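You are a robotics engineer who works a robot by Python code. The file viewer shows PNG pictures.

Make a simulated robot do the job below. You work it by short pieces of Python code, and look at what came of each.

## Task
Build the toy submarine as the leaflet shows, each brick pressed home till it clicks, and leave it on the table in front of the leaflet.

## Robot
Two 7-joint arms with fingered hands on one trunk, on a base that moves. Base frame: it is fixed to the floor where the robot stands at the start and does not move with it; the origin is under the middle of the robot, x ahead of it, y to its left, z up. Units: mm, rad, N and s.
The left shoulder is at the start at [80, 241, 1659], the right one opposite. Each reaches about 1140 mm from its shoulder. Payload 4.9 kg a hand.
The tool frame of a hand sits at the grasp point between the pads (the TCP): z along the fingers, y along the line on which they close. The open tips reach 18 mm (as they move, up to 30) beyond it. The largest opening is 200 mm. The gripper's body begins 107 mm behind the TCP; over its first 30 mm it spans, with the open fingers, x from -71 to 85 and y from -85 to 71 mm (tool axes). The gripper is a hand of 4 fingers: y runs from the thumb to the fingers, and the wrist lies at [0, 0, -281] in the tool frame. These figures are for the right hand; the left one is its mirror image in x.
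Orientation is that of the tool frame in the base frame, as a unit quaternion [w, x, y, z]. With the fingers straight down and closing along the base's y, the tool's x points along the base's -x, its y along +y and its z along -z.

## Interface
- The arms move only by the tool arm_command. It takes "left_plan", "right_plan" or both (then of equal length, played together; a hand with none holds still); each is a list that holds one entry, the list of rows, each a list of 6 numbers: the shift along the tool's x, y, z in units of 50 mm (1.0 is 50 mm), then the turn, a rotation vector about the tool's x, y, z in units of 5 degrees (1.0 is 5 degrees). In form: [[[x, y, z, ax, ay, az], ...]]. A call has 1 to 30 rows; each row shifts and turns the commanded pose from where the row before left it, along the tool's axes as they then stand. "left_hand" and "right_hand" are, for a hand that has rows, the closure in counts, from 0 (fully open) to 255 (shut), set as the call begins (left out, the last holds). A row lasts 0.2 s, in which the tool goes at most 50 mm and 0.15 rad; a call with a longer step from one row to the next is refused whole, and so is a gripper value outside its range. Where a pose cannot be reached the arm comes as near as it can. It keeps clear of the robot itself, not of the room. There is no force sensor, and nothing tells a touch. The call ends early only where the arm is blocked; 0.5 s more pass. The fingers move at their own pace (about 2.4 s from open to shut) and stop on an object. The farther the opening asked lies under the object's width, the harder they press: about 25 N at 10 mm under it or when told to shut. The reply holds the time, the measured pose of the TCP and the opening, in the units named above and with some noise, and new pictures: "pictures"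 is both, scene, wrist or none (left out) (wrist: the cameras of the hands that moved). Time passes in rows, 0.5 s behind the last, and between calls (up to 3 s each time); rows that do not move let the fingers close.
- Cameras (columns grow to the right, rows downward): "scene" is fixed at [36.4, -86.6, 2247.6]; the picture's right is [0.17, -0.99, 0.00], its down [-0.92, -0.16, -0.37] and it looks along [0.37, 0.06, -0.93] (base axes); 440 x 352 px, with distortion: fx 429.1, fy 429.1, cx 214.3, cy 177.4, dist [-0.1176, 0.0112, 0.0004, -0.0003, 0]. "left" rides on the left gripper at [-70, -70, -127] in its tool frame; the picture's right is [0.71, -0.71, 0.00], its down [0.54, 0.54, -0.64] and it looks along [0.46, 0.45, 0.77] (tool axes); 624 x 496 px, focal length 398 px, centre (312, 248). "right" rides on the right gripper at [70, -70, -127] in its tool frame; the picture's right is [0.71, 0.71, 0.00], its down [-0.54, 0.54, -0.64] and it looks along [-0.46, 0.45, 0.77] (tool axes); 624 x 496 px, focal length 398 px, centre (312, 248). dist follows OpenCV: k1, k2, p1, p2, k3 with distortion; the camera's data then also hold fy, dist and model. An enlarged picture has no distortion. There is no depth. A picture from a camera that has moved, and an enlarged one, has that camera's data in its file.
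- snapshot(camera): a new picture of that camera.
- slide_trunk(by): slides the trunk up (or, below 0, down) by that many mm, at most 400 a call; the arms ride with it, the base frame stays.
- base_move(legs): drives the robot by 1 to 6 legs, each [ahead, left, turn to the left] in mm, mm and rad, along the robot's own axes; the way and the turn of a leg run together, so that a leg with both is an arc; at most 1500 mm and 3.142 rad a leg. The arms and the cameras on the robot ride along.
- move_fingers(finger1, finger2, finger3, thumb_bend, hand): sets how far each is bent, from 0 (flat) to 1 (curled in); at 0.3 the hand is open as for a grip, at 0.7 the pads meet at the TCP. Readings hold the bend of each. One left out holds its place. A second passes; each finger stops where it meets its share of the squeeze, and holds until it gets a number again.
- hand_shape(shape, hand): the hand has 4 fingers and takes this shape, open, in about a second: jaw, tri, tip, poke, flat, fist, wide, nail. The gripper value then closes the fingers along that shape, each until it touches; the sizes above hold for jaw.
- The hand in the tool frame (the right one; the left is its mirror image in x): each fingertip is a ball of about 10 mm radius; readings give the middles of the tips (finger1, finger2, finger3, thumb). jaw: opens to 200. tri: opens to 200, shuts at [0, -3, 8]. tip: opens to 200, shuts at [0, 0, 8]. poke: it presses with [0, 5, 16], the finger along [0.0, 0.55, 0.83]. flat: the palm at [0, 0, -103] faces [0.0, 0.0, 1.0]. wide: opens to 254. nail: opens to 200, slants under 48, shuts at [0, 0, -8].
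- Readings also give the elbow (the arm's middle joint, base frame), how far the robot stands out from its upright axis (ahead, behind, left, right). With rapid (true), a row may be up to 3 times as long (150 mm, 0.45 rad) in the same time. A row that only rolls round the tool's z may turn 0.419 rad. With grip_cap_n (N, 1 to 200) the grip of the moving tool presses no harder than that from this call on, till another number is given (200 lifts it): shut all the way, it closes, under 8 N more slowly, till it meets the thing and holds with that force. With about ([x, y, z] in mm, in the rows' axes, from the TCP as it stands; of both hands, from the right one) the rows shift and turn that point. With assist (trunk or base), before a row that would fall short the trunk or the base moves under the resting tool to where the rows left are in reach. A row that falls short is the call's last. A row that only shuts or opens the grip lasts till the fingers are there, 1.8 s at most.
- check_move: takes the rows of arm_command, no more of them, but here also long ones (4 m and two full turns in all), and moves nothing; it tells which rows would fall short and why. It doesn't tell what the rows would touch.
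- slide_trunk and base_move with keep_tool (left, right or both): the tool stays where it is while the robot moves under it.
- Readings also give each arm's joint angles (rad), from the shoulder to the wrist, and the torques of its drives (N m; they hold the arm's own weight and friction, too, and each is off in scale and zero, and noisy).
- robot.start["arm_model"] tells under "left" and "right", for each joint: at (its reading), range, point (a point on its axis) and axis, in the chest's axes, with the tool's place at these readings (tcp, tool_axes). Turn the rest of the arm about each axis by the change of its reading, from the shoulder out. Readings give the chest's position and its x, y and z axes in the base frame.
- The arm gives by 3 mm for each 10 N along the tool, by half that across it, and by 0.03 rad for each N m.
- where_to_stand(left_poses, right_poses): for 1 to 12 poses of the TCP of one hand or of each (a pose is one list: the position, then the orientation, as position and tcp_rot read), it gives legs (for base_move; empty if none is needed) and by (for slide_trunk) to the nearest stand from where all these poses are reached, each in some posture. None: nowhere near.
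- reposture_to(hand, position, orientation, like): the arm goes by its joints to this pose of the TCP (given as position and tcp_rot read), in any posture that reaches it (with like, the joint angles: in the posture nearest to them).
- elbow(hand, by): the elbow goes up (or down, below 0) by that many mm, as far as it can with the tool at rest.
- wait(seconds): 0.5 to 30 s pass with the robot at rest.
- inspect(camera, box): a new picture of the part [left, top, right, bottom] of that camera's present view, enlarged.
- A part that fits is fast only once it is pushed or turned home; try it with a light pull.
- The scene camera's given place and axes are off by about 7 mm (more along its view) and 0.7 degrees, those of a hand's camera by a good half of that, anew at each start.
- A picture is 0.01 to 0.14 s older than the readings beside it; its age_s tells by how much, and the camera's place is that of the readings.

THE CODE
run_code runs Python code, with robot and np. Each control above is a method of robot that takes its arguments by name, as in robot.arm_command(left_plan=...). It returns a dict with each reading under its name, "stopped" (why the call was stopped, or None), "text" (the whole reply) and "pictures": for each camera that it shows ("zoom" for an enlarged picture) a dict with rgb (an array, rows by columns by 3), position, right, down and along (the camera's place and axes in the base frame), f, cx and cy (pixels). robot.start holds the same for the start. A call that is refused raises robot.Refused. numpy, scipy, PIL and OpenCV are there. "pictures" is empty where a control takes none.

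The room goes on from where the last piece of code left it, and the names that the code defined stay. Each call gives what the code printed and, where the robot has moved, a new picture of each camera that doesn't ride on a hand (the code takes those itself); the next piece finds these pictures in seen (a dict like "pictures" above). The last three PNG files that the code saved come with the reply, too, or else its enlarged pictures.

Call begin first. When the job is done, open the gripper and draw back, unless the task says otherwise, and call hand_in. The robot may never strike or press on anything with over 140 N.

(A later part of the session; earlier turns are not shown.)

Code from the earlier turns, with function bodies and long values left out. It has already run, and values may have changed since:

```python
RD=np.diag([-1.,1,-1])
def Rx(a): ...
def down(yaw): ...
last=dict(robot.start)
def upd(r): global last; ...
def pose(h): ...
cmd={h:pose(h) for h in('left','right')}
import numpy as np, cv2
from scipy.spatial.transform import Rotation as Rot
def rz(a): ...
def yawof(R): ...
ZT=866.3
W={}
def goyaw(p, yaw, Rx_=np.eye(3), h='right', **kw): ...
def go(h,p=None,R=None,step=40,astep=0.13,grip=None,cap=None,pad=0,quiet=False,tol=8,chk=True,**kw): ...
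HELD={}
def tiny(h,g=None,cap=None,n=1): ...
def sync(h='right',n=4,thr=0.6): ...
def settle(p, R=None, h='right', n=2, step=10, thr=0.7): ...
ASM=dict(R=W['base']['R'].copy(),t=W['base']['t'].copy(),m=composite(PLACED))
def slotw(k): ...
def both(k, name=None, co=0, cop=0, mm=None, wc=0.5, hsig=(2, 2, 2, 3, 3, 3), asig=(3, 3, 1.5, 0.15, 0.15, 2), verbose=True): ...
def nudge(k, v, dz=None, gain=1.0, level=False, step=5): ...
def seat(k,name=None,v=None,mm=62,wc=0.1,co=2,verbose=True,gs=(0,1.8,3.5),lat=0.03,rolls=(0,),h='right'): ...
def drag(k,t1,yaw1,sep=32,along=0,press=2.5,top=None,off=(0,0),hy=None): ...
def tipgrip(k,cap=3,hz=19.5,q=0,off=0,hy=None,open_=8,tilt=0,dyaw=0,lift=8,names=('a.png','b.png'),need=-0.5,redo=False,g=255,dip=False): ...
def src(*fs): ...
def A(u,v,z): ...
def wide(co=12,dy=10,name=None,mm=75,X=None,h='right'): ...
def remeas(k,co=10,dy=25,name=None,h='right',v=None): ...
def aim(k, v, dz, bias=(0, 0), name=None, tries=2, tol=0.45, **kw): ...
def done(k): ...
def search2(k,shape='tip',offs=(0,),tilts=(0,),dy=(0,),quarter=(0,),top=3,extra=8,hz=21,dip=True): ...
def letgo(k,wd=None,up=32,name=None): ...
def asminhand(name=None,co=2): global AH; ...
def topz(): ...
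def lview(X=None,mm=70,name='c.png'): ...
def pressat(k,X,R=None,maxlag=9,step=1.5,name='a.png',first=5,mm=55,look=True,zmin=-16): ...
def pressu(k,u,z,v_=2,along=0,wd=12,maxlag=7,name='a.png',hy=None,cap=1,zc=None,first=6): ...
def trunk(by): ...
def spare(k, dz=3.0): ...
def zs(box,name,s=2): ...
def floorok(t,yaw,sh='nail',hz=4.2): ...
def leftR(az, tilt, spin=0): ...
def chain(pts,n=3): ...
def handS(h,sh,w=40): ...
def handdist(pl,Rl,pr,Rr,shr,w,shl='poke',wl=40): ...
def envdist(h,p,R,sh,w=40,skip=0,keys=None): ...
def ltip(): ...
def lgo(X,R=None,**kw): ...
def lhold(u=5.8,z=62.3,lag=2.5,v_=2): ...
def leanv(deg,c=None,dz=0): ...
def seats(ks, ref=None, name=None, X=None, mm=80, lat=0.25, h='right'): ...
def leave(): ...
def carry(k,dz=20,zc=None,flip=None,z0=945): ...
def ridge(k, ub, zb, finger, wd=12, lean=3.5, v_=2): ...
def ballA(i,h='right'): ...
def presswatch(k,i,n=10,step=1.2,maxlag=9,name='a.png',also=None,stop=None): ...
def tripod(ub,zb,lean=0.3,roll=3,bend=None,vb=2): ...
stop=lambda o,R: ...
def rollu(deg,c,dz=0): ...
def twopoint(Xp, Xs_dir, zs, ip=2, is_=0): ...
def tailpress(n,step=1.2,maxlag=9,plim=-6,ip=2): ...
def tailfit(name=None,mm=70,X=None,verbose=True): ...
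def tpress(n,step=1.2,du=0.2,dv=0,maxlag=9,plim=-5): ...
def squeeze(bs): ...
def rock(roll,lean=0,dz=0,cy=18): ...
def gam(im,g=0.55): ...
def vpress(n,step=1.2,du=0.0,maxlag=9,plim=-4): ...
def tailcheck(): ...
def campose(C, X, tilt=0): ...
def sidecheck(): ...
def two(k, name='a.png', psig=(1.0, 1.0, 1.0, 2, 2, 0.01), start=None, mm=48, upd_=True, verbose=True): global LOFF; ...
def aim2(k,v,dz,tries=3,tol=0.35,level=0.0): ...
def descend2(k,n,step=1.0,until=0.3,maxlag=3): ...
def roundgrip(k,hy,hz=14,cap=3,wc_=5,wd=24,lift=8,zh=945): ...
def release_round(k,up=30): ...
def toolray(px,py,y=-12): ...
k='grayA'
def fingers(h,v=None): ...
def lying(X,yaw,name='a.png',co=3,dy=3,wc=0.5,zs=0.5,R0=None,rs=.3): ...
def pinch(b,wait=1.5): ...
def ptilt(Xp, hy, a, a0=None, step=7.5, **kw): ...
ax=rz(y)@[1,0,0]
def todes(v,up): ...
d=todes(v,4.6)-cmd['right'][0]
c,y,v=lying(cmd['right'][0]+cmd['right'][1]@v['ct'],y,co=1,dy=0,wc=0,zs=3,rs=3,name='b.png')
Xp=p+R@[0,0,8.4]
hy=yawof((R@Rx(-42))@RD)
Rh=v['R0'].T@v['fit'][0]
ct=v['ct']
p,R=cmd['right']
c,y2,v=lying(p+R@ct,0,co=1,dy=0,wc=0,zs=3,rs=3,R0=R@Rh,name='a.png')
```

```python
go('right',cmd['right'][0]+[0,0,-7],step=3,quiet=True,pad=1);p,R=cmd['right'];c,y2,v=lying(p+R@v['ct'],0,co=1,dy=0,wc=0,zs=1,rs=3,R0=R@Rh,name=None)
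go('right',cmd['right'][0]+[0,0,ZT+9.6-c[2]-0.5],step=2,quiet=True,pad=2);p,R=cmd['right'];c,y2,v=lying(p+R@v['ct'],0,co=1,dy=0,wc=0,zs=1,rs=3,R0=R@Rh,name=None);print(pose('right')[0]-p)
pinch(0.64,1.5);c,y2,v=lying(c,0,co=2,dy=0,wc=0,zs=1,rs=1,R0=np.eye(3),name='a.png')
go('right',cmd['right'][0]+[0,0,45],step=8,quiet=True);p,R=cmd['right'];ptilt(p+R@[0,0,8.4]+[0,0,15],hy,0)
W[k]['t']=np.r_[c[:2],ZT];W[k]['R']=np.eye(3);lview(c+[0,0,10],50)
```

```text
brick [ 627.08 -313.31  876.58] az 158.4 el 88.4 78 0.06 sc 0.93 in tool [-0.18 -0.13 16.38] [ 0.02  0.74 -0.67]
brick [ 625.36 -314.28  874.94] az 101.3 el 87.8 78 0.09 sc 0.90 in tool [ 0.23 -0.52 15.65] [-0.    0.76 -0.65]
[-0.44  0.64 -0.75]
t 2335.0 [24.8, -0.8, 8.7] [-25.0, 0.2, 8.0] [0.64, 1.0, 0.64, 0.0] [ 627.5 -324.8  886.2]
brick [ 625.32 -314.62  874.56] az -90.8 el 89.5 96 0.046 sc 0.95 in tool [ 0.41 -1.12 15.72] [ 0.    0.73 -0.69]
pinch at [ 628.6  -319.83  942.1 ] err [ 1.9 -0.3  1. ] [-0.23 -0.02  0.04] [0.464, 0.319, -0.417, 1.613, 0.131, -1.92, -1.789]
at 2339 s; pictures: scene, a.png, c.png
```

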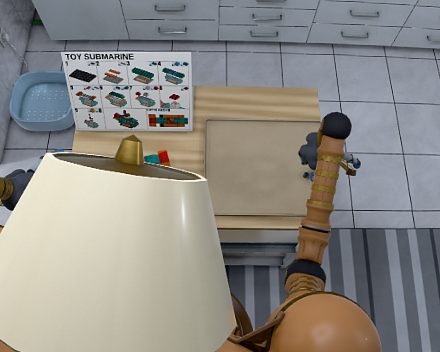

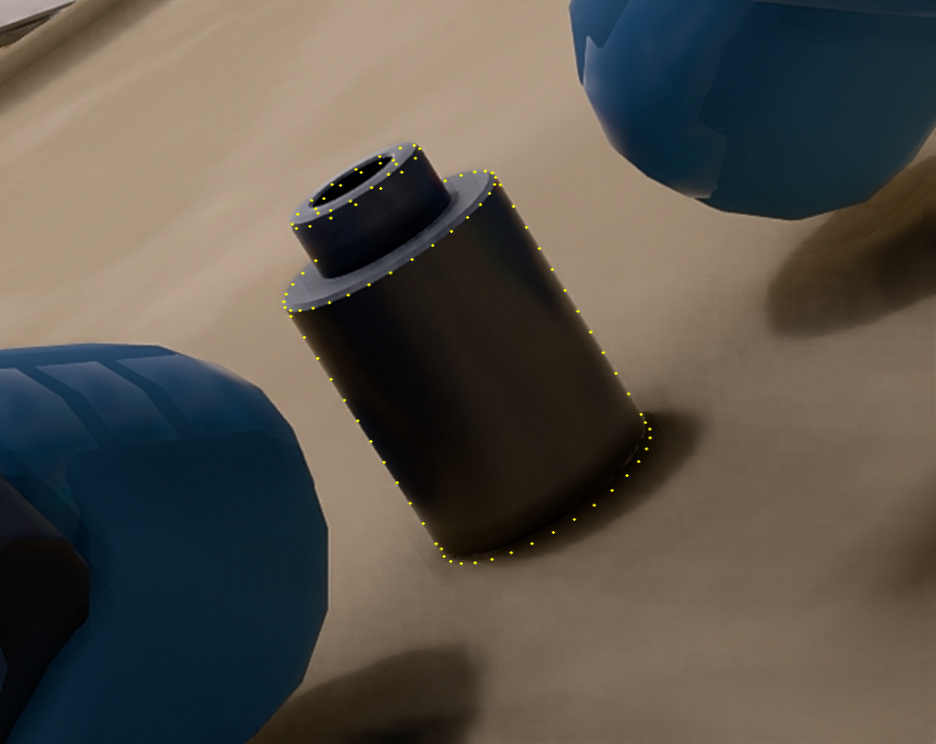

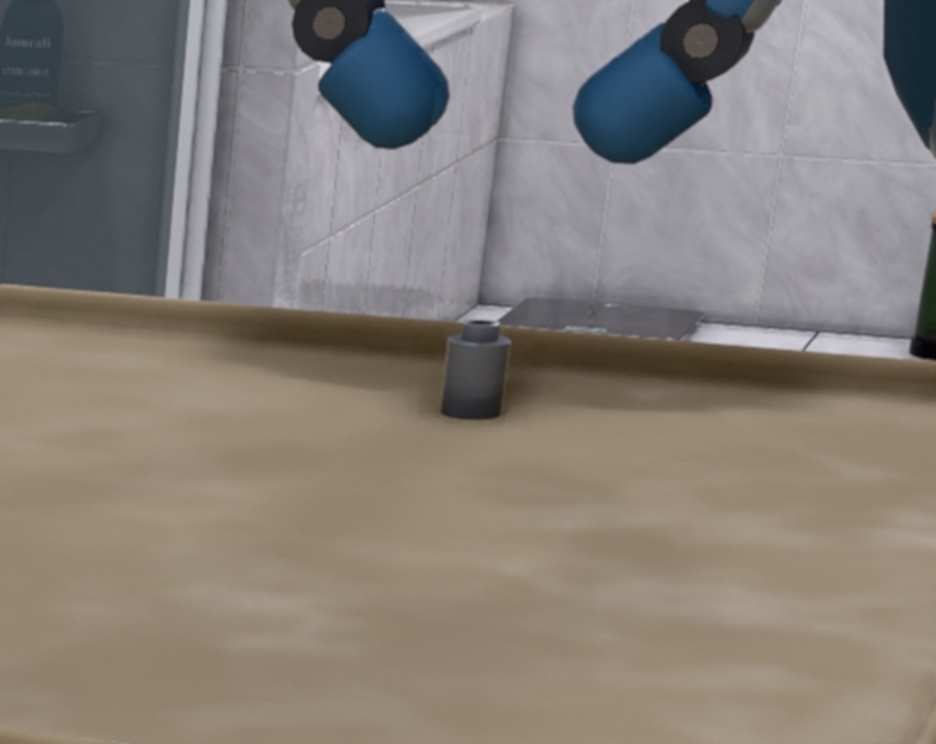

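```python
hy=yawof(ASM['R'])-135;goyaw([c[0],c[1],935],hy,quiet=True);trunk(80);pinch(0.652,0.5)
R=down(hy);settle(np.r_[c[:2],ZT+21+22],R)
c,y2,v=lying(np.r_[c[:2],ZT+9.6],0,co=3,dy=0,wc=0.3,R0=np.eye(3),name=None)
go('right',cmd['right'][0]+R@(v['ct']-[0,0,11.4+6]),step=6,quiet=True,pad=1);c,y2,v=lying(c,0,co=2,dy=0,wc=0.1,R0=np.eye(3),name=None)
go('right',cmd['right'][0]+R@(v['ct']-[0,0,11.4]),step=3,quiet=True,pad=1);c,y2,v=lying(c,0,co=1,dy=0,wc=0.1,R0=np.eye(3),name='a.png')
for i in range(2):
    if abs(v['ct'][:2]).max()>0.6:go('right',cmd['right'][0]+R@(v['ct']*[.8,.8,0]),quiet=True,pad=1);c,y2,v=lying(c,0,co=1,dy=0,wc=0.1,R0=np.eye(3),name='a.png')
tiny('right',cap=5);pinch(0.73,2.0);c,y2,v=lying(c,0,co=2,dy=0,wc=0,R0=np.eye(3),rs=2,name='a.png')
go('right',cmd['right'][0]+[0,0,5],step=3,quiet=True,pad=1)
def ih(name='b.png'):
    global c,v
    p,R=cmd['right'];c,_,v=lying(p+R@v['ct'],0,co=1,dy=0,wc=0,zs=0.6,rs=3,R0=np.eye(3),name=name);print(last['right_fingertips'][0],last['right_fingertips'][2])
ih();upd(robot.wait(seconds=6));ih()
```

```text
left [-0.5 -0.5 -0.3] right [ 0.38  1.72 -0.3 ] chest [-27.6, 1.4, 1613.8] [-0.599, -0.536, 1.121, 1.97, 0.892, -1.593, -2.053] [0.407, 0.281, -0.36, 1.433, 0.098, -1.716, -1.297]
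t 2343.1 [22.7, 0.3, 8.9] [-21.8, 0.3, 7.7] [0.65, 1.0, 0.65, 0.0] [ 625.4 -313.   934.9]
brick [ 626.16 -314.86  875.83] az 122.3 el 89.9 76 0.126 sc 0.57 in tool [-1.02 -0.65 34.05] [ 0.  0. -1.]
brick [ 626.97 -313.02  875.86] az 136.2 el 89.9 92 0.085 sc 0.85 in tool [ 1.16  1.85 17.32] [ 0.  0. -1.]
brick [ 625.73 -313.18  875.86] az 176.3 el 89.9 101 0.093 sc 0.93 in tool [ 0.77 -0.49 10.68] [ 0. -0. -1.]
brick [ 624.71 -312.97  875.91] az -175.5 el 89.9 102 0.097 sc 0.94 in tool [-0.23 -0.09 10.43] [ 0. -0. -1.]
t 2350.6 [16.5, 0.4, 8.2] [-16.2, 0.5, 9.5] [0.67, 1.0, 0.67, 0.0] [ 623.5 -313.   886.5]
brick [ 624.98 -312.87  876.11] az -50.0 el 89.5 87 0.092 sc 0.90 in tool [-0.32  0.07 10.5 ] [-0.01 -0.01 -1.  ]
brick [ 625.01 -313.71  881.53] az -42.6 el 88.2 85 0.066 sc 0.91 in tool [-0.02 -0.18 10.19] [-0.03 -0.01 -1.  ]
[16.5, 0.4, 8.2] [-17.1, -0.5, 9.0]
brick [ 624.88 -313.81  881.74] az -45.1 el 88.1 84 0.054 sc 0.90 in tool [ 0.19 -0.36  9.81] [-0.03 -0.01 -1.  ]
[16.5, 0.4, 8.2] [-17.1, -0.5, 9.0]
at 2357 s; pictures: scene, a.png, b.png
```

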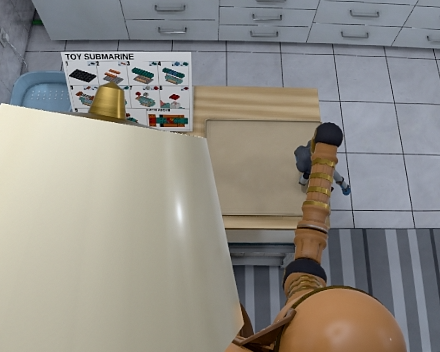

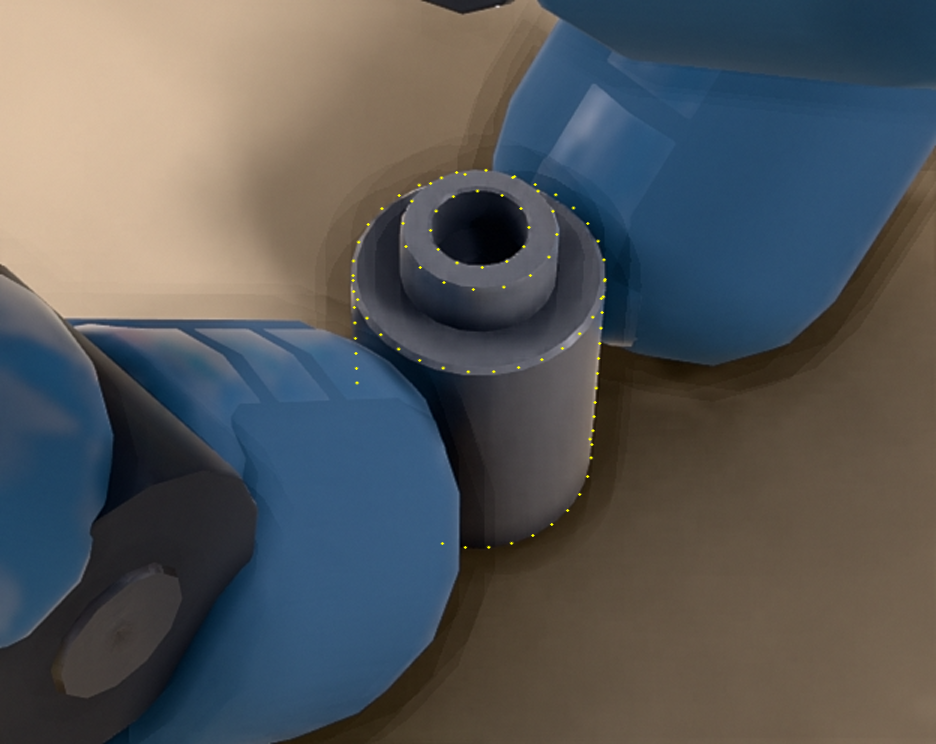

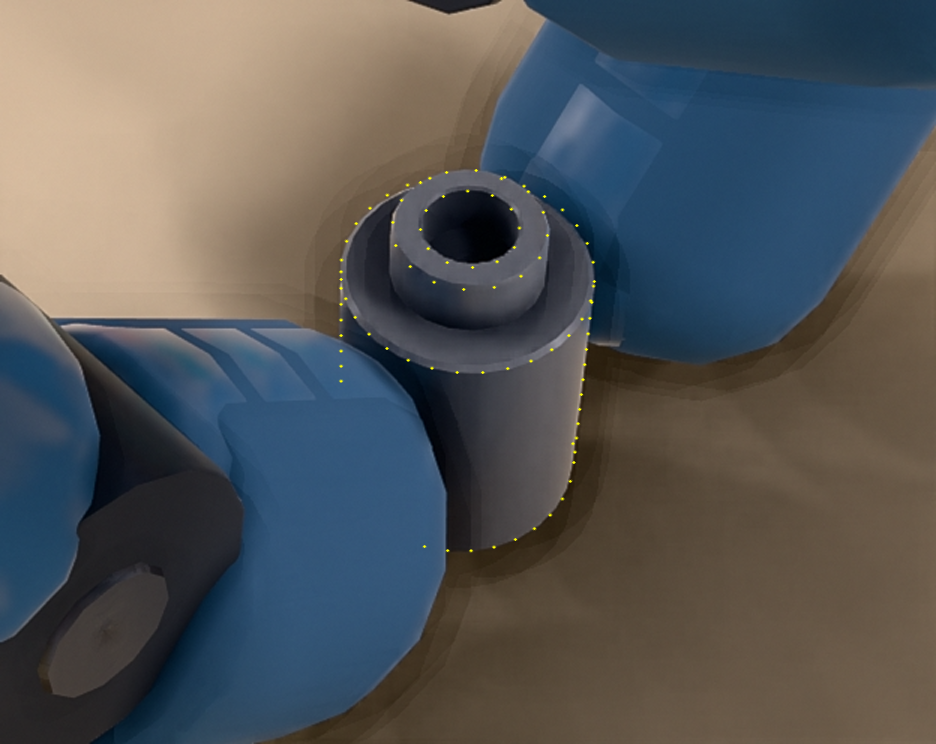

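```python
p=cmd['right'][0];go('right',[p[0],p[1],902],step=6,quiet=True);go('right',[610,-70,902],step=18,quiet=True,pad=1);ih()
assert abs(v['ct']-[0,0,10]).max()<2
go('right',[610,-70,1016],step=15,quiet=True,pad=1);ih()
assert abs(v['ct']-[0,0,10]).max()<2
HELD[k]=(v['R0'].T@v['fit'][0],v['R0'].T@(v['fit'][1]-v['P0']));R=cmd['right'][1];p=slotw(k)[1]+[0,0,16]-R@HELD[k][1];print(p)
go('right',[p[0],p[1],1016],step=18,quiet=True);settle(p,R)
v=both(k,co=4,hsig=(.6,.6,.6,2,2,1))
for i in range(2):v=two(k,psig=(2,2,2,3,3,.01))
```

```text
brick [610.18 -70.9  892.24] az -42.0 el 88.0 85 0.056 sc 0.88 in tool [ 0.24 -0.39  9.7 ] [-0.03 -0.01 -1.  ]
[16.5, 0.4, 8.2] [-17.1, -0.5, 9.0]
brick [ 609.11  -70.02 1006.11] az -49.9 el 87.4 82 0.072 sc 0.85 in tool [ 0.86 -0.82  8.71] [-0.04 -0.02 -1.  ]
[16.5, 0.4, 8.2] [-17.1, -0.5, 9.0]
[ 550.12  241.49 1010.6 ]
z 1010.6/1010.2 e [ 0.42  2.47 14.9 ] yaw 0.00 tilt [ 0.41 -3.64] | hand [ 1.35 -0.41 18.53] 83 0.109 | asm [539.53 245.09 862.01] 116.60 [-0.35  0.47] 1029 0.122
z 1010.6/1010.2 e [ 0.28  1.35 13.59] tilt [ 0.56 -3.25] 128 0.118 | hand [ 0.53  0.21 19.81] | asm [539.8 245.2 862. ] 116.5 0.095 L 0.91 0.118
z 1010.6/1010.2 e [ 0.23  1.13 13.13] tilt [ 1.25 -3.13] 151 0.104 | hand [ 0.31  0.36 20.31] | asm [539.8 245.2 862. ] 116.5 0.094 L 0.89 0.119
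at 2369 s; pictures: scene, b.png, a.png, c.png
```

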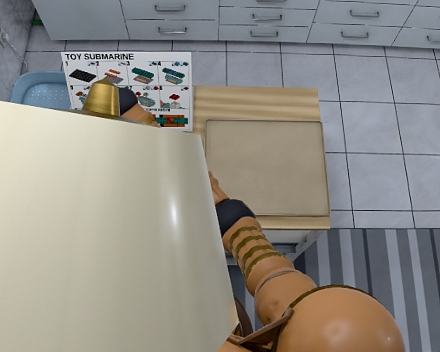

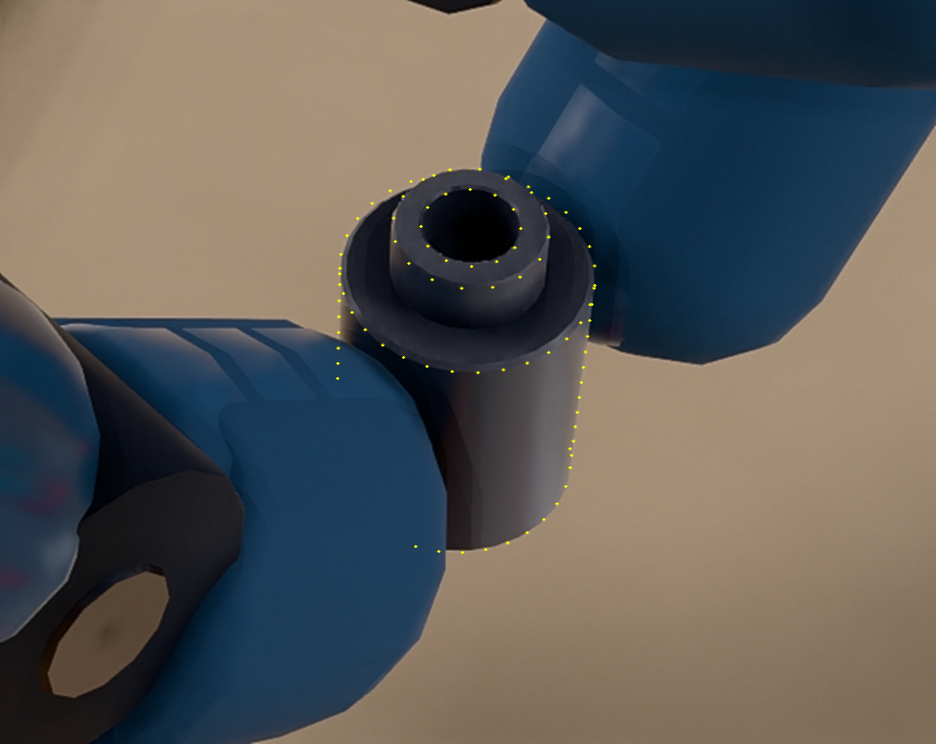

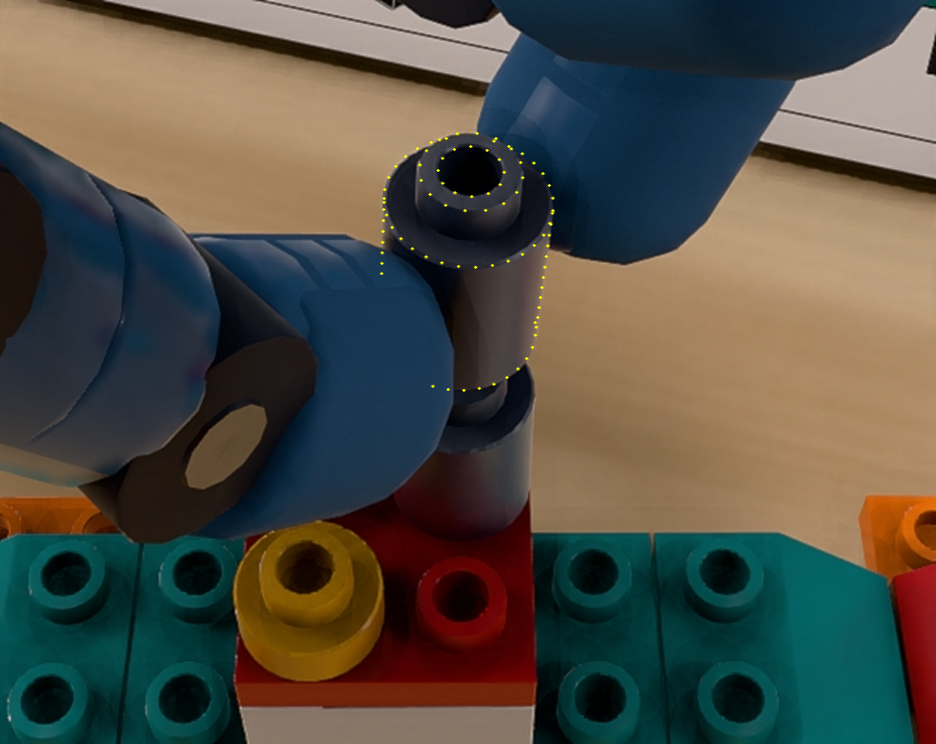

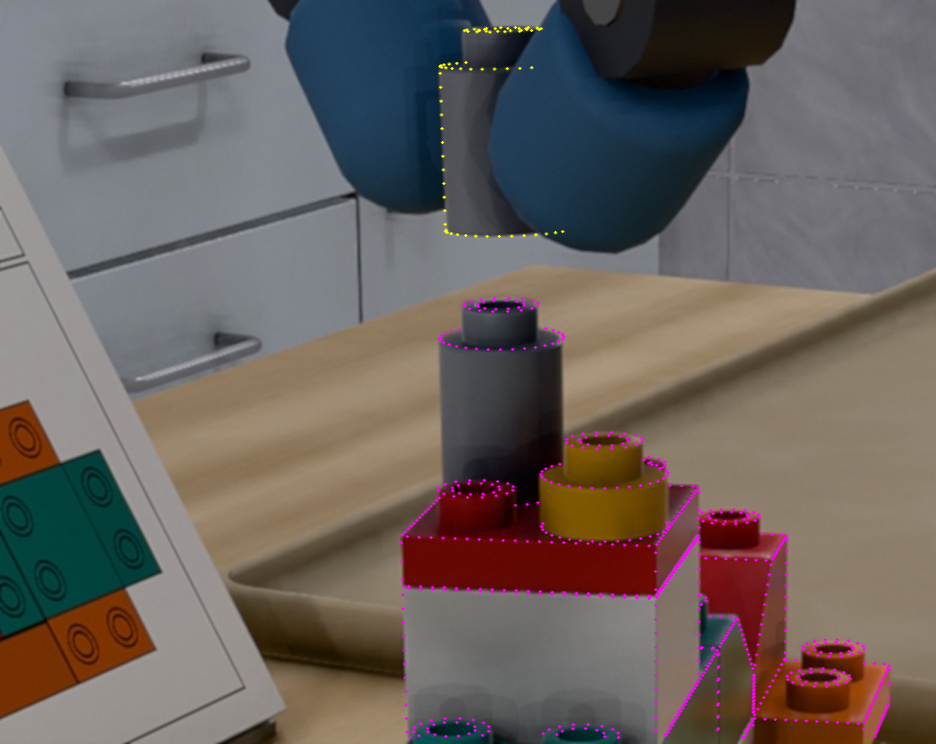

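```python
v=two(k);v=aim2(k,v,7.5,tries=1,level=0.85);v=aim2(k,v,6.0,tries=4,tol=0.3,level=0.6);sync(n=3)
for i in range(3):
    v=descend2(k,1,step=0.9,until=3.9,maxlag=2.5)
    if v['e'][2]<4:break
    if abs(v['e'][:2]).max()>0.45:
        nudge(k,v,dz=None,gain=0.7);v=two(k)
```

```text
z 1010.6/1010.2 e [ 0.25  1.16 13.11] tilt [ 1.44 -3.15] 150 0.101 | hand [ 0.35  0.34 20.3 ] | asm [539.8 245.2 862. ] 116.5 0.095 L 0.91 0.116
z 1005.0/1004.6 e [0.72 0.26 8.31] tilt [ 0.52 -0.31] 150 0.101 | hand [ 0.45  0.23 20.16] | asm [539.2 245.1 861.5] 116.5 0.099 L 0.92 0.119
z 1002.7/1002.9 e [-0.5  -0.08  6.02] tilt [-0.34 -0.16] 149 0.103 | hand [ 0.48  0.19 20.1 ] | asm [539.4 244.8 862. ] 116.4 0.106 L 0.94 0.121
z 1002.7/1002.8 e [-0.51 -0.11  5.84] tilt [ 0.05 -0.08] 150 0.092 | hand [ 0.45  0.23 20.21] | asm [539.4 244.9 861.9] 116.4 0.103 L 0.91 0.118
z 1002.8/1002.8 e [-0.47  0.06  5.88] tilt [ 0.12 -0.  ] 149 0.101 | hand [ 0.48  0.19 20.15] | asm [539.2 245.  862. ] 116.5 0.097 L 0.94 0.12
z 1002.9/1003.5 e [0.16 0.13 6.  ] tilt [ 0.09 -0.08] 149 0.106 | hand [ 0.45  0.23 20.2 ] | asm [538.8 245.4 862.3] 116.5 0.106 L 0.93 0.118
z 1002.0/1002.2 e [-0.24  0.25  5.08] tilt [ 0.31 -0.11] 152 0.089 | hand [ 0.48  0.2  20.29] | asm [538.6 244.9 861.7] 116.5 0.104 L 0.92 0.121
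z 1001.1/1000.9 e [0.36 0.27 3.91] tilt [0.35 0.01] 150 0.106 | hand [ 0.4   0.18 20.08] | asm [539.8 244.9 861.9] 116.6 0.106 L 0.93 0.123
at 2373 s; pictures: scene, a.png, c.png
```

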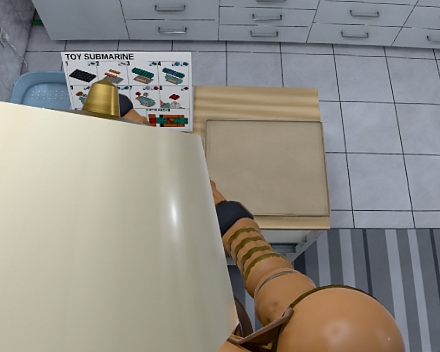

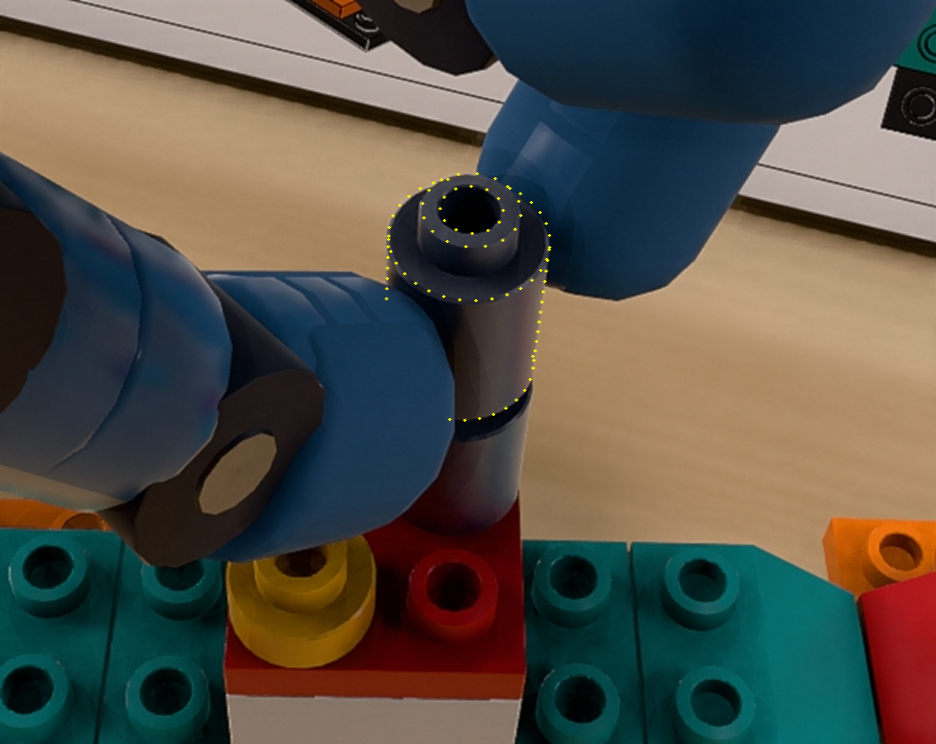

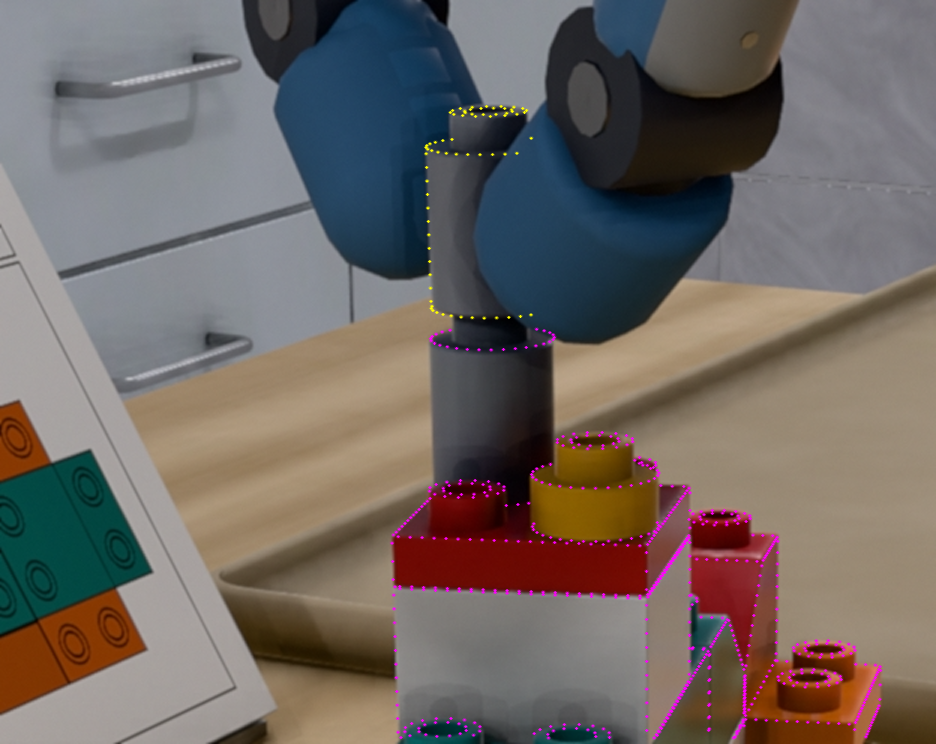

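```python
k='grayA'
v=two(k)
print(last['right_bend'],last['right_fingertips'])
v2=dict(v);v2['e']=v['e']-np.array([0.1,-0.2,0])
nudge(k,v2,dz=2.8,gain=0.9)
v=two(k)
```

```text
z 1001.1/1000.9 e [0.34 0.21 3.83] tilt [ 0.03 -0.05] 149 0.096 | hand [ 0.37  0.25 20.21] | asm [539.9 244.9 861.8] 116.5 0.105 L 0.91 0.114
[0.67, 1.0, 0.67, 0.0] [[15.8, 0.3, 8.0], [0.4, -25.2, -57.7], [-17.1, -0.5, 9.0], [-0.1, -141.7, -12.9]]
z 1000.1/1000.4 e [ 0.14 -0.23  3.12] tilt [0.23 0.4 ] 150 0.097 | hand [ 0.28  0.09 20.1 ] | asm [539.3 245.4 862. ] 116.6 0.096 L 0.91 0.11
at 2374 s; pictures: scene, a.png, c.png
```

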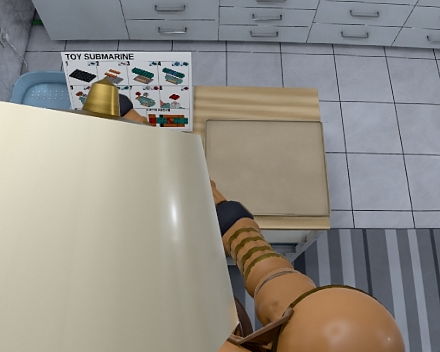

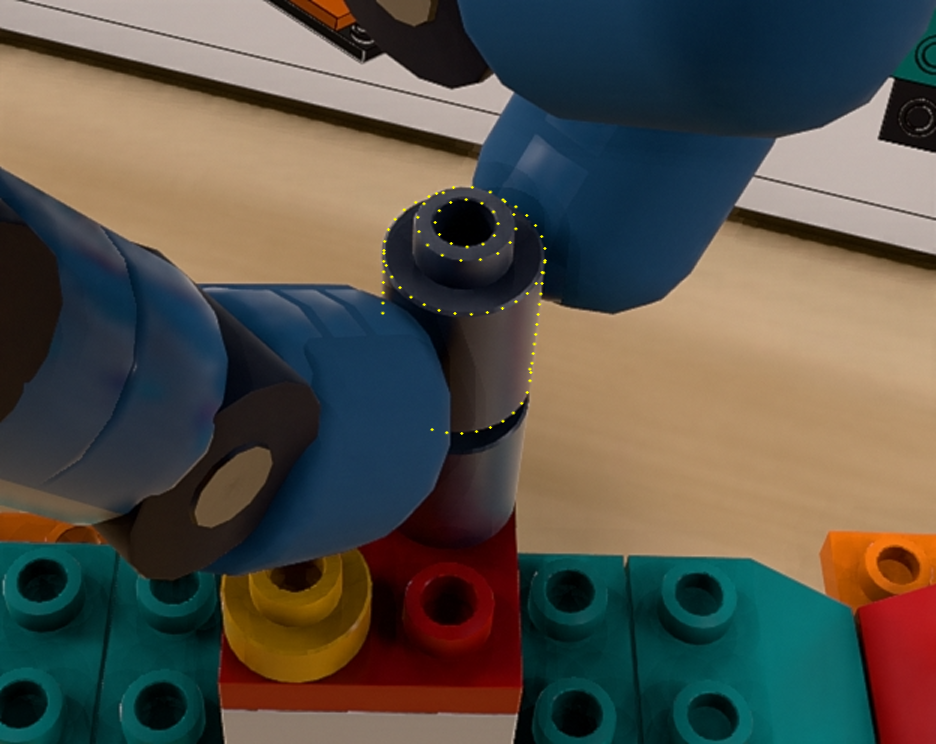

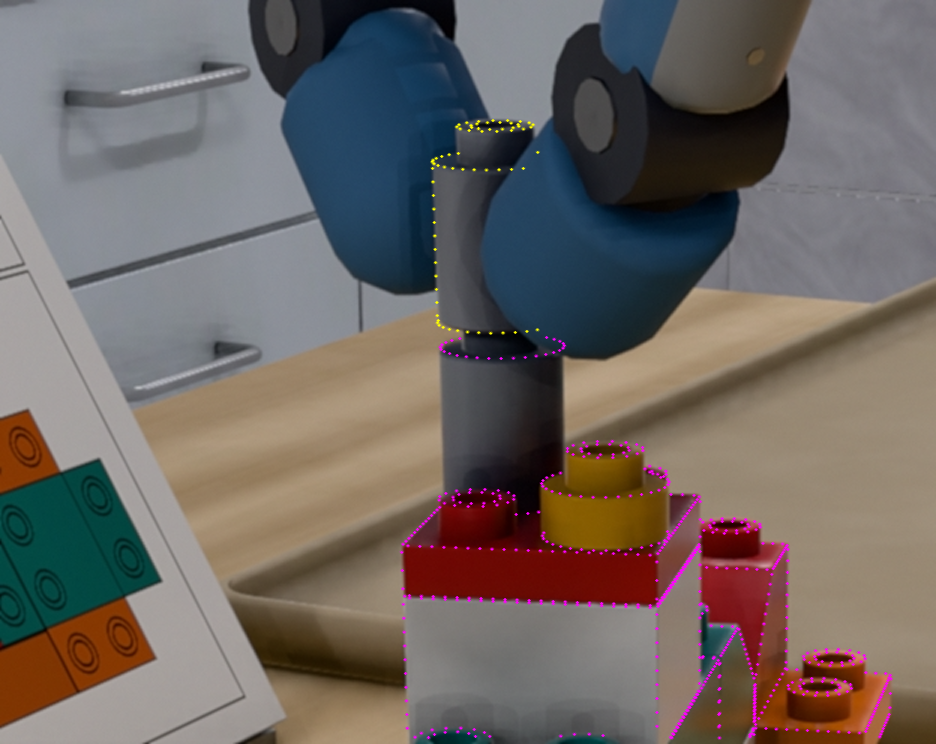

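```python
for i in range(8):
    v=descend2(k,1,step=0.8,until=-1,maxlag=9)
    lag=pose('right')[0][2]-cmd['right'][0][2]
    if abs(v['tl']).max()>4.5 or (lag>2 and v['e'][2]<0.4) or lag>3.5:break
print(lag)
```

```text
z 999.3/1000.1 e [ 0.15 -0.29  2.99] tilt [ 0.49 -0.46] 149 0.107 | hand [ 0.55  0.25 19.79] | asm [539.2 245.4 862. ] 116.6 0.102 L 0.91 0.118
z 998.5/998.5 e [ 0.09 -0.28  2.94] tilt [ 1.12 -0.34] 149 0.104 | hand [ 0.53  0.05 19.45] | asm [539.1 244.8 860.9] 116.5 0.1 L 0.93 0.113
z 997.7/998.5 e [ 0.07 -0.36  2.56] tilt [ 1.35 -0.75] 147 0.117 | hand [ 0.5   0.06 19.1 ] | asm [538.8 244.4 861.2] 116.4 0.106 L 0.93 0.115
z 996.9/998.5 e [ 0.06 -0.29  2.61] tilt [ 1.36 -0.31] 147 0.106 | hand [ 0.5  -0.09 18.95] | asm [538.7 244.3 861.2] 116.5 0.105 L 0.92 0.118
z 996.1/997.3 e [ 0.04 -0.34  1.88] tilt [ 1.72 -0.52] 140 0.101 | hand [ 0.31 -0.01 18.28] | asm [539.7 245.2 861.8] 116.5 0.107 L 0.90 0.113
z 995.3/995.8 e [ 0.   -0.36  2.32] tilt [ 1.21 -0.7 ] 147 0.107 | hand [ 0.33  0.24 17.18] | asm [539.1 245.1 861.4] 116.4 0.102 L 0.93 0.12
z 994.5/994.8 e [-0.01 -0.41  2.29] tilt [ 1.22 -0.69] 149 0.097 | hand [ 0.12  0.12 16.36] | asm [539.6 245.1 861.7] 116.4 0.105 L 0.94 0.115
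z 993.7/994.8 e [-0.05 -0.44  2.34] tilt [ 0.85 -0.47] 149 0.104 | hand [ 0.06  0.12 16.34] | asm [539.6 245.1 861.6] 116.4 0.104 L 0.91 0.115
1.0938680219196613
at 2378 s; pictures: scene, a.png, c.png
```

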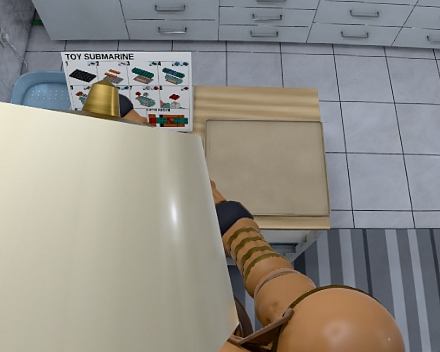

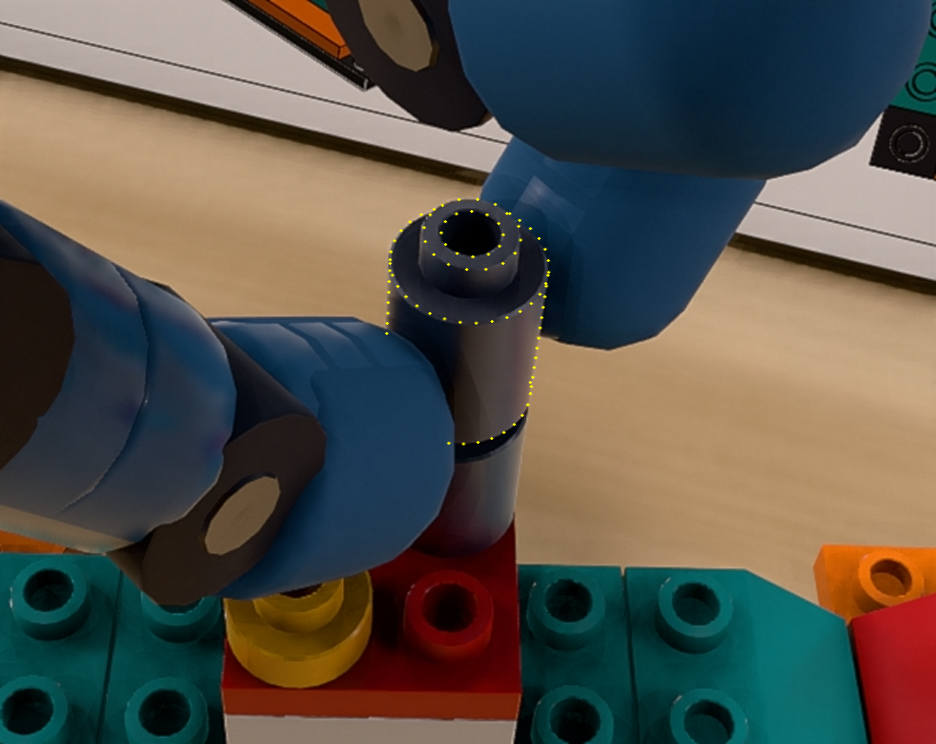

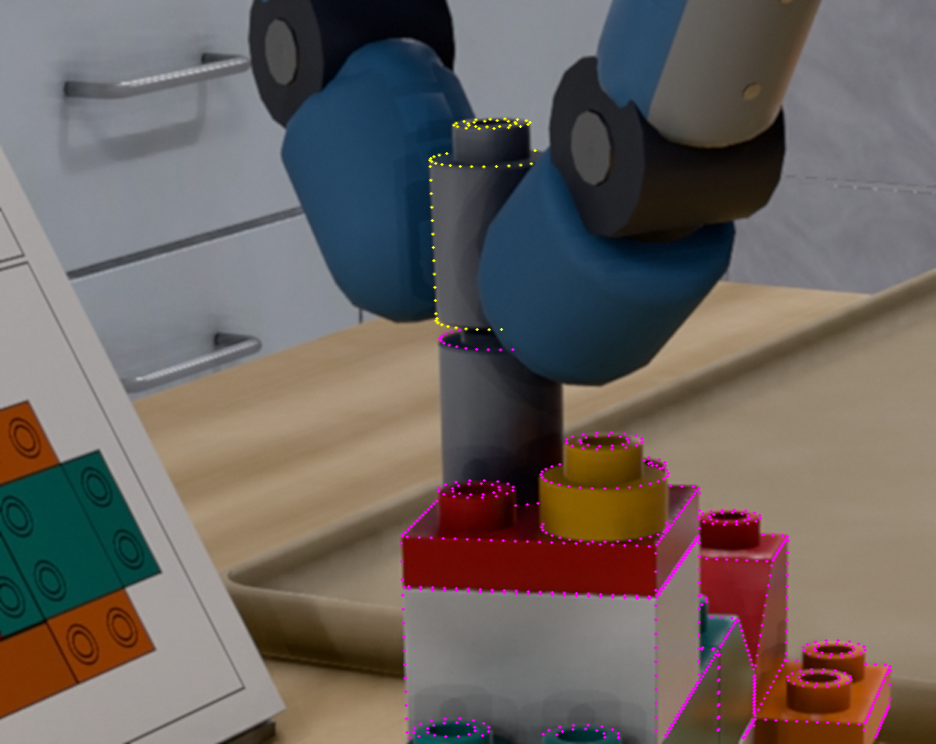

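```python
go('right',cmd['right'][0]+[0,0,0.5],cap=12,pad=1,quiet=True)
pinch(0.76,1.5)
v=two(k)
```

```text
t 2381.0 [14.4, -0.5, 7.9] [-15.7, -0.7, 8.7] [0.68, 1.0, 0.67, 0.0] [550.2 242.8 994.4]
z 994.2/994.4 e [ 0.03 -0.39  2.34] tilt [ 1.01 -0.55] 149 0.104 | hand [ 0.14 -0.03 15.89] | asm [539.4 245.1 861.8] 116.4 0.104 L 0.92 0.118
at 2381 s; pictures: scene, a.png, c.png
```

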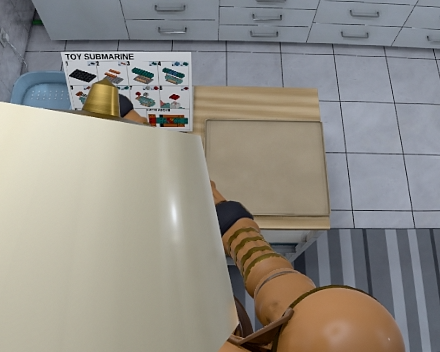

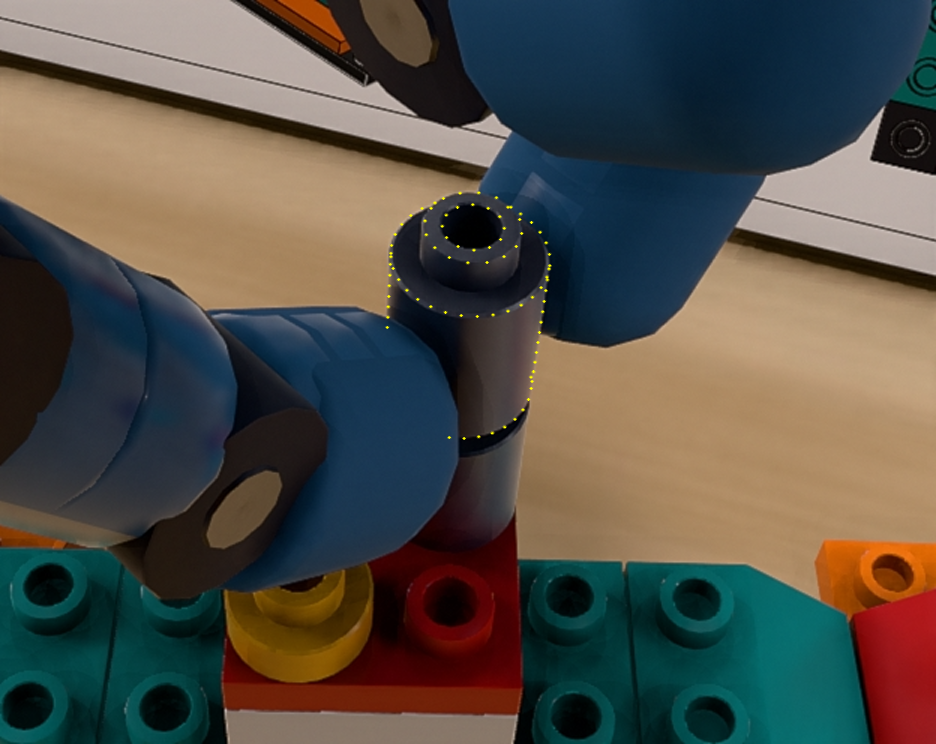

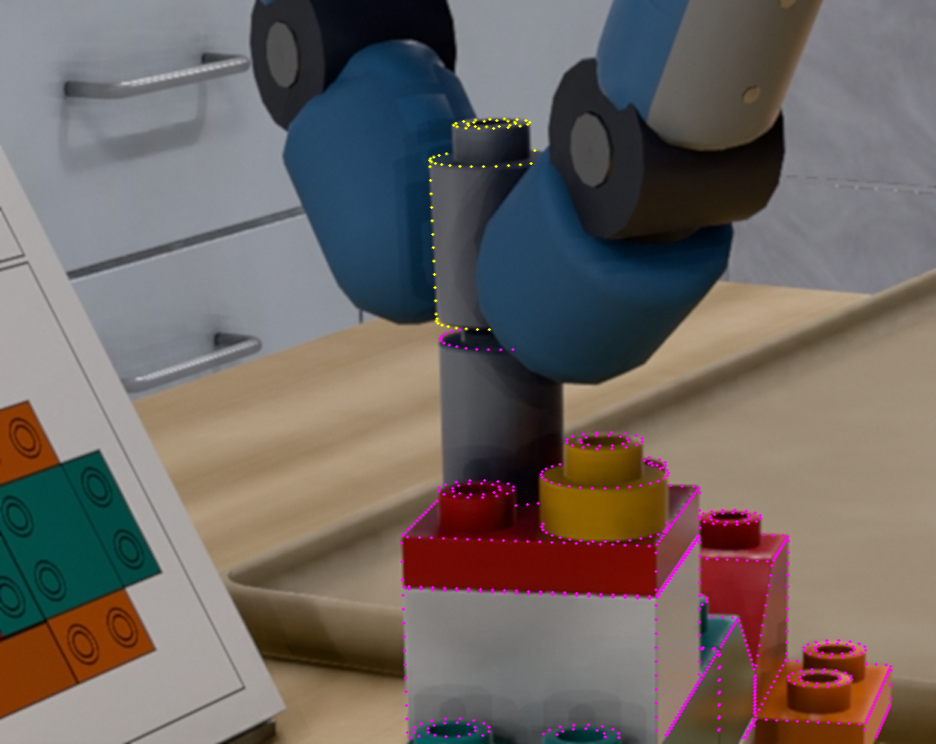

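```python
go('right',cmd['right'][0]+ASM['R']@[0.1,0.4,0],pad=1,quiet=True)
for i in range(7):
    v=descend2(k,1,step=0.8,until=-1,maxlag=9)
    lag=pose('right')[0][2]-cmd['right'][0][2]
    if abs(v['tl']).max()>4 or (lag>2 and v['e'][2]<0.4) or lag>3.5 or HELD[k][1][2]<13:break
print(lag)
```

```text
z 993.4/994.4 e [ 0.03 -0.4   2.33] tilt [ 1.15 -0.57] 148 0.096 | hand [ 0.13 -0.03 15.91] | asm [539.4 245.1 861.6] 116.3 0.102 L 0.90 0.119
z 992.6/994.5 e [ 0.08 -0.4   2.12] tilt [2.65 0.05] 151 0.102 | hand [ 0.08 -0.29 15.66] | asm [538.6 244.8 861.5] 116.3 0.108 L 0.93 0.114
z 991.8/993.7 e [ 0.02 -0.31  0.91] tilt [ 2.72 -0.19] 151 0.094 | hand [ 0.22 -0.36 15.53] | asm [539.3 245.3 861.8] 116.4 0.104 L 0.95 0.116
z 991.0/992.0 e [ 0.15 -0.28 -0.12] tilt [ 2.53 -0.24] 151 0.096 | hand [ 0.25 -0.4  15.51] | asm [538.5 245.5 861.5] 116.3 0.115 L 0.90 0.117
z 990.2/991.8 e [ 0.02 -0.3  -0.28] tilt [ 1.45 -0.68] 150 0.1 | hand [ 0.33 -0.19 15.46] | asm [538.5 245.6 861.4] 116.3 0.121 L 0.91 0.12
z 989.4/991.4 e [-0.11 -0.41 -0.53] tilt [ 0.31 -0.19] 151 0.107 | hand [ 0.24 -0.1  15.21] | asm [539.1 245.3 861.7] 116.3 0.106 L 0.94 0.114
z 988.6/991.4 e [-0.   -0.41 -0.47] tilt [0.28 0.05] 151 0.107 | hand [ 0.31 -0.13 15.05] | asm [539.  245.5 861.7] 116.3 0.122 L 0.90 0.116
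2.7938680219193657
at 2385 s; pictures: scene, a.png, c.png
```

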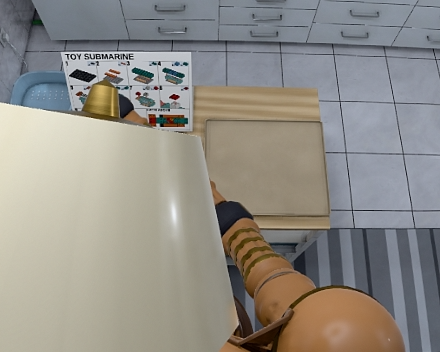

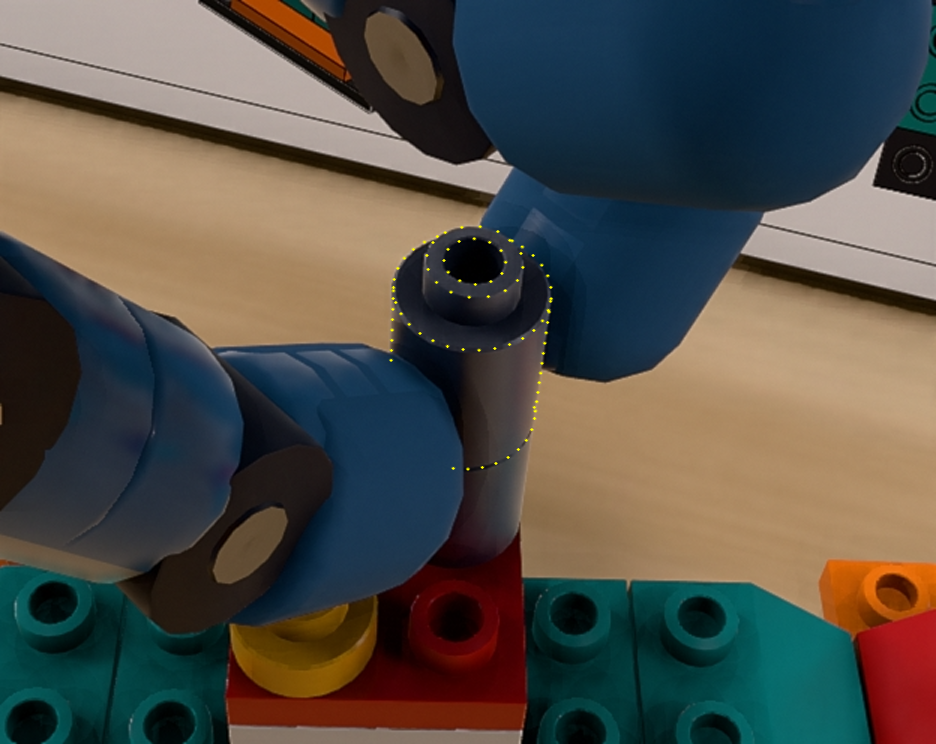

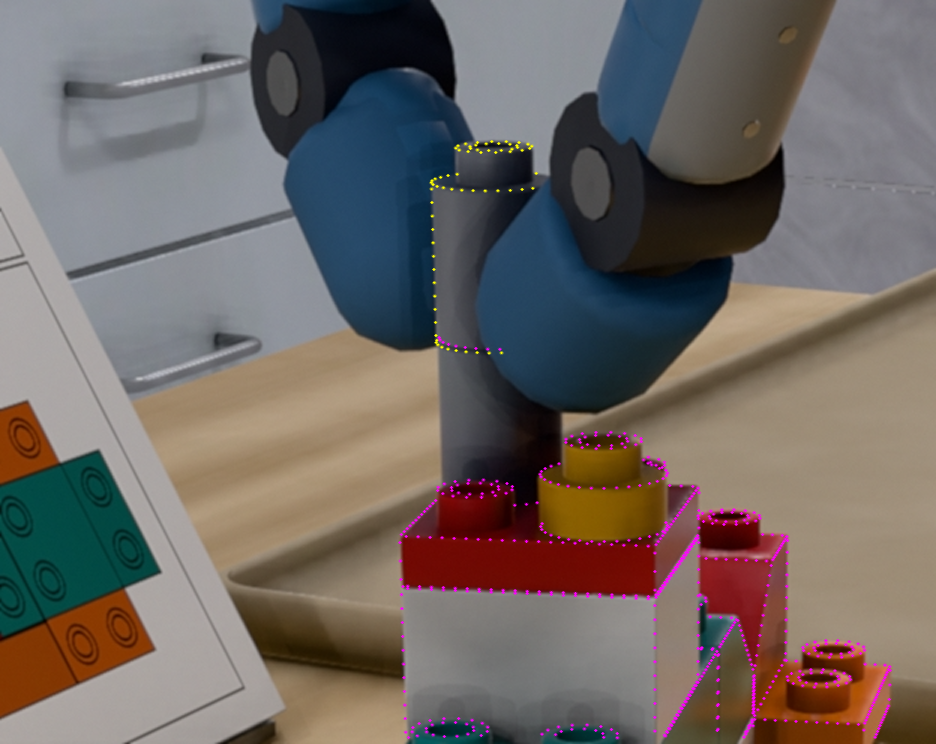

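```python
v=descend2(k,1,step=0.8,until=-1,maxlag=9)
lag=pose('right')[0][2]-cmd['right'][0][2];print(lag)
go('right',cmd['right'][0]+[0,0,max(0,lag-1.0)],quiet=True,pad=1)
pinch(0.62,1.5)
v=two(k,start=0.0,psig=(.4,.4,2,3,3,.01))
```

```text
z 987.8/991.2 e [ 0.03 -0.43 -0.5 ] tilt [ 0.34 -0.23] 150 0.105 | hand [ 0.29 -0.06 15.  ] | asm [539.2 245.5 861.5] 116.2 0.114 L 0.90 0.118
3.3938680219193884
t 2389.2 [29.0, -0.3, 8.4] [-30.6, 0.5, 7.7] [0.62, 1.0, 0.62, 0.0] [549.9 241.8 990.4]
z 990.2/990.4 e [ 0.15 -0.14 -0.46] tilt [ 1.93 -0.08] 180 0.083 | hand [ 0.29 -0.06 15.  ] | asm [539.5 245.6 860.8] 116.1 0.102 L 0.91 0.12
at 2389 s; pictures: scene, a.png, c.png
```

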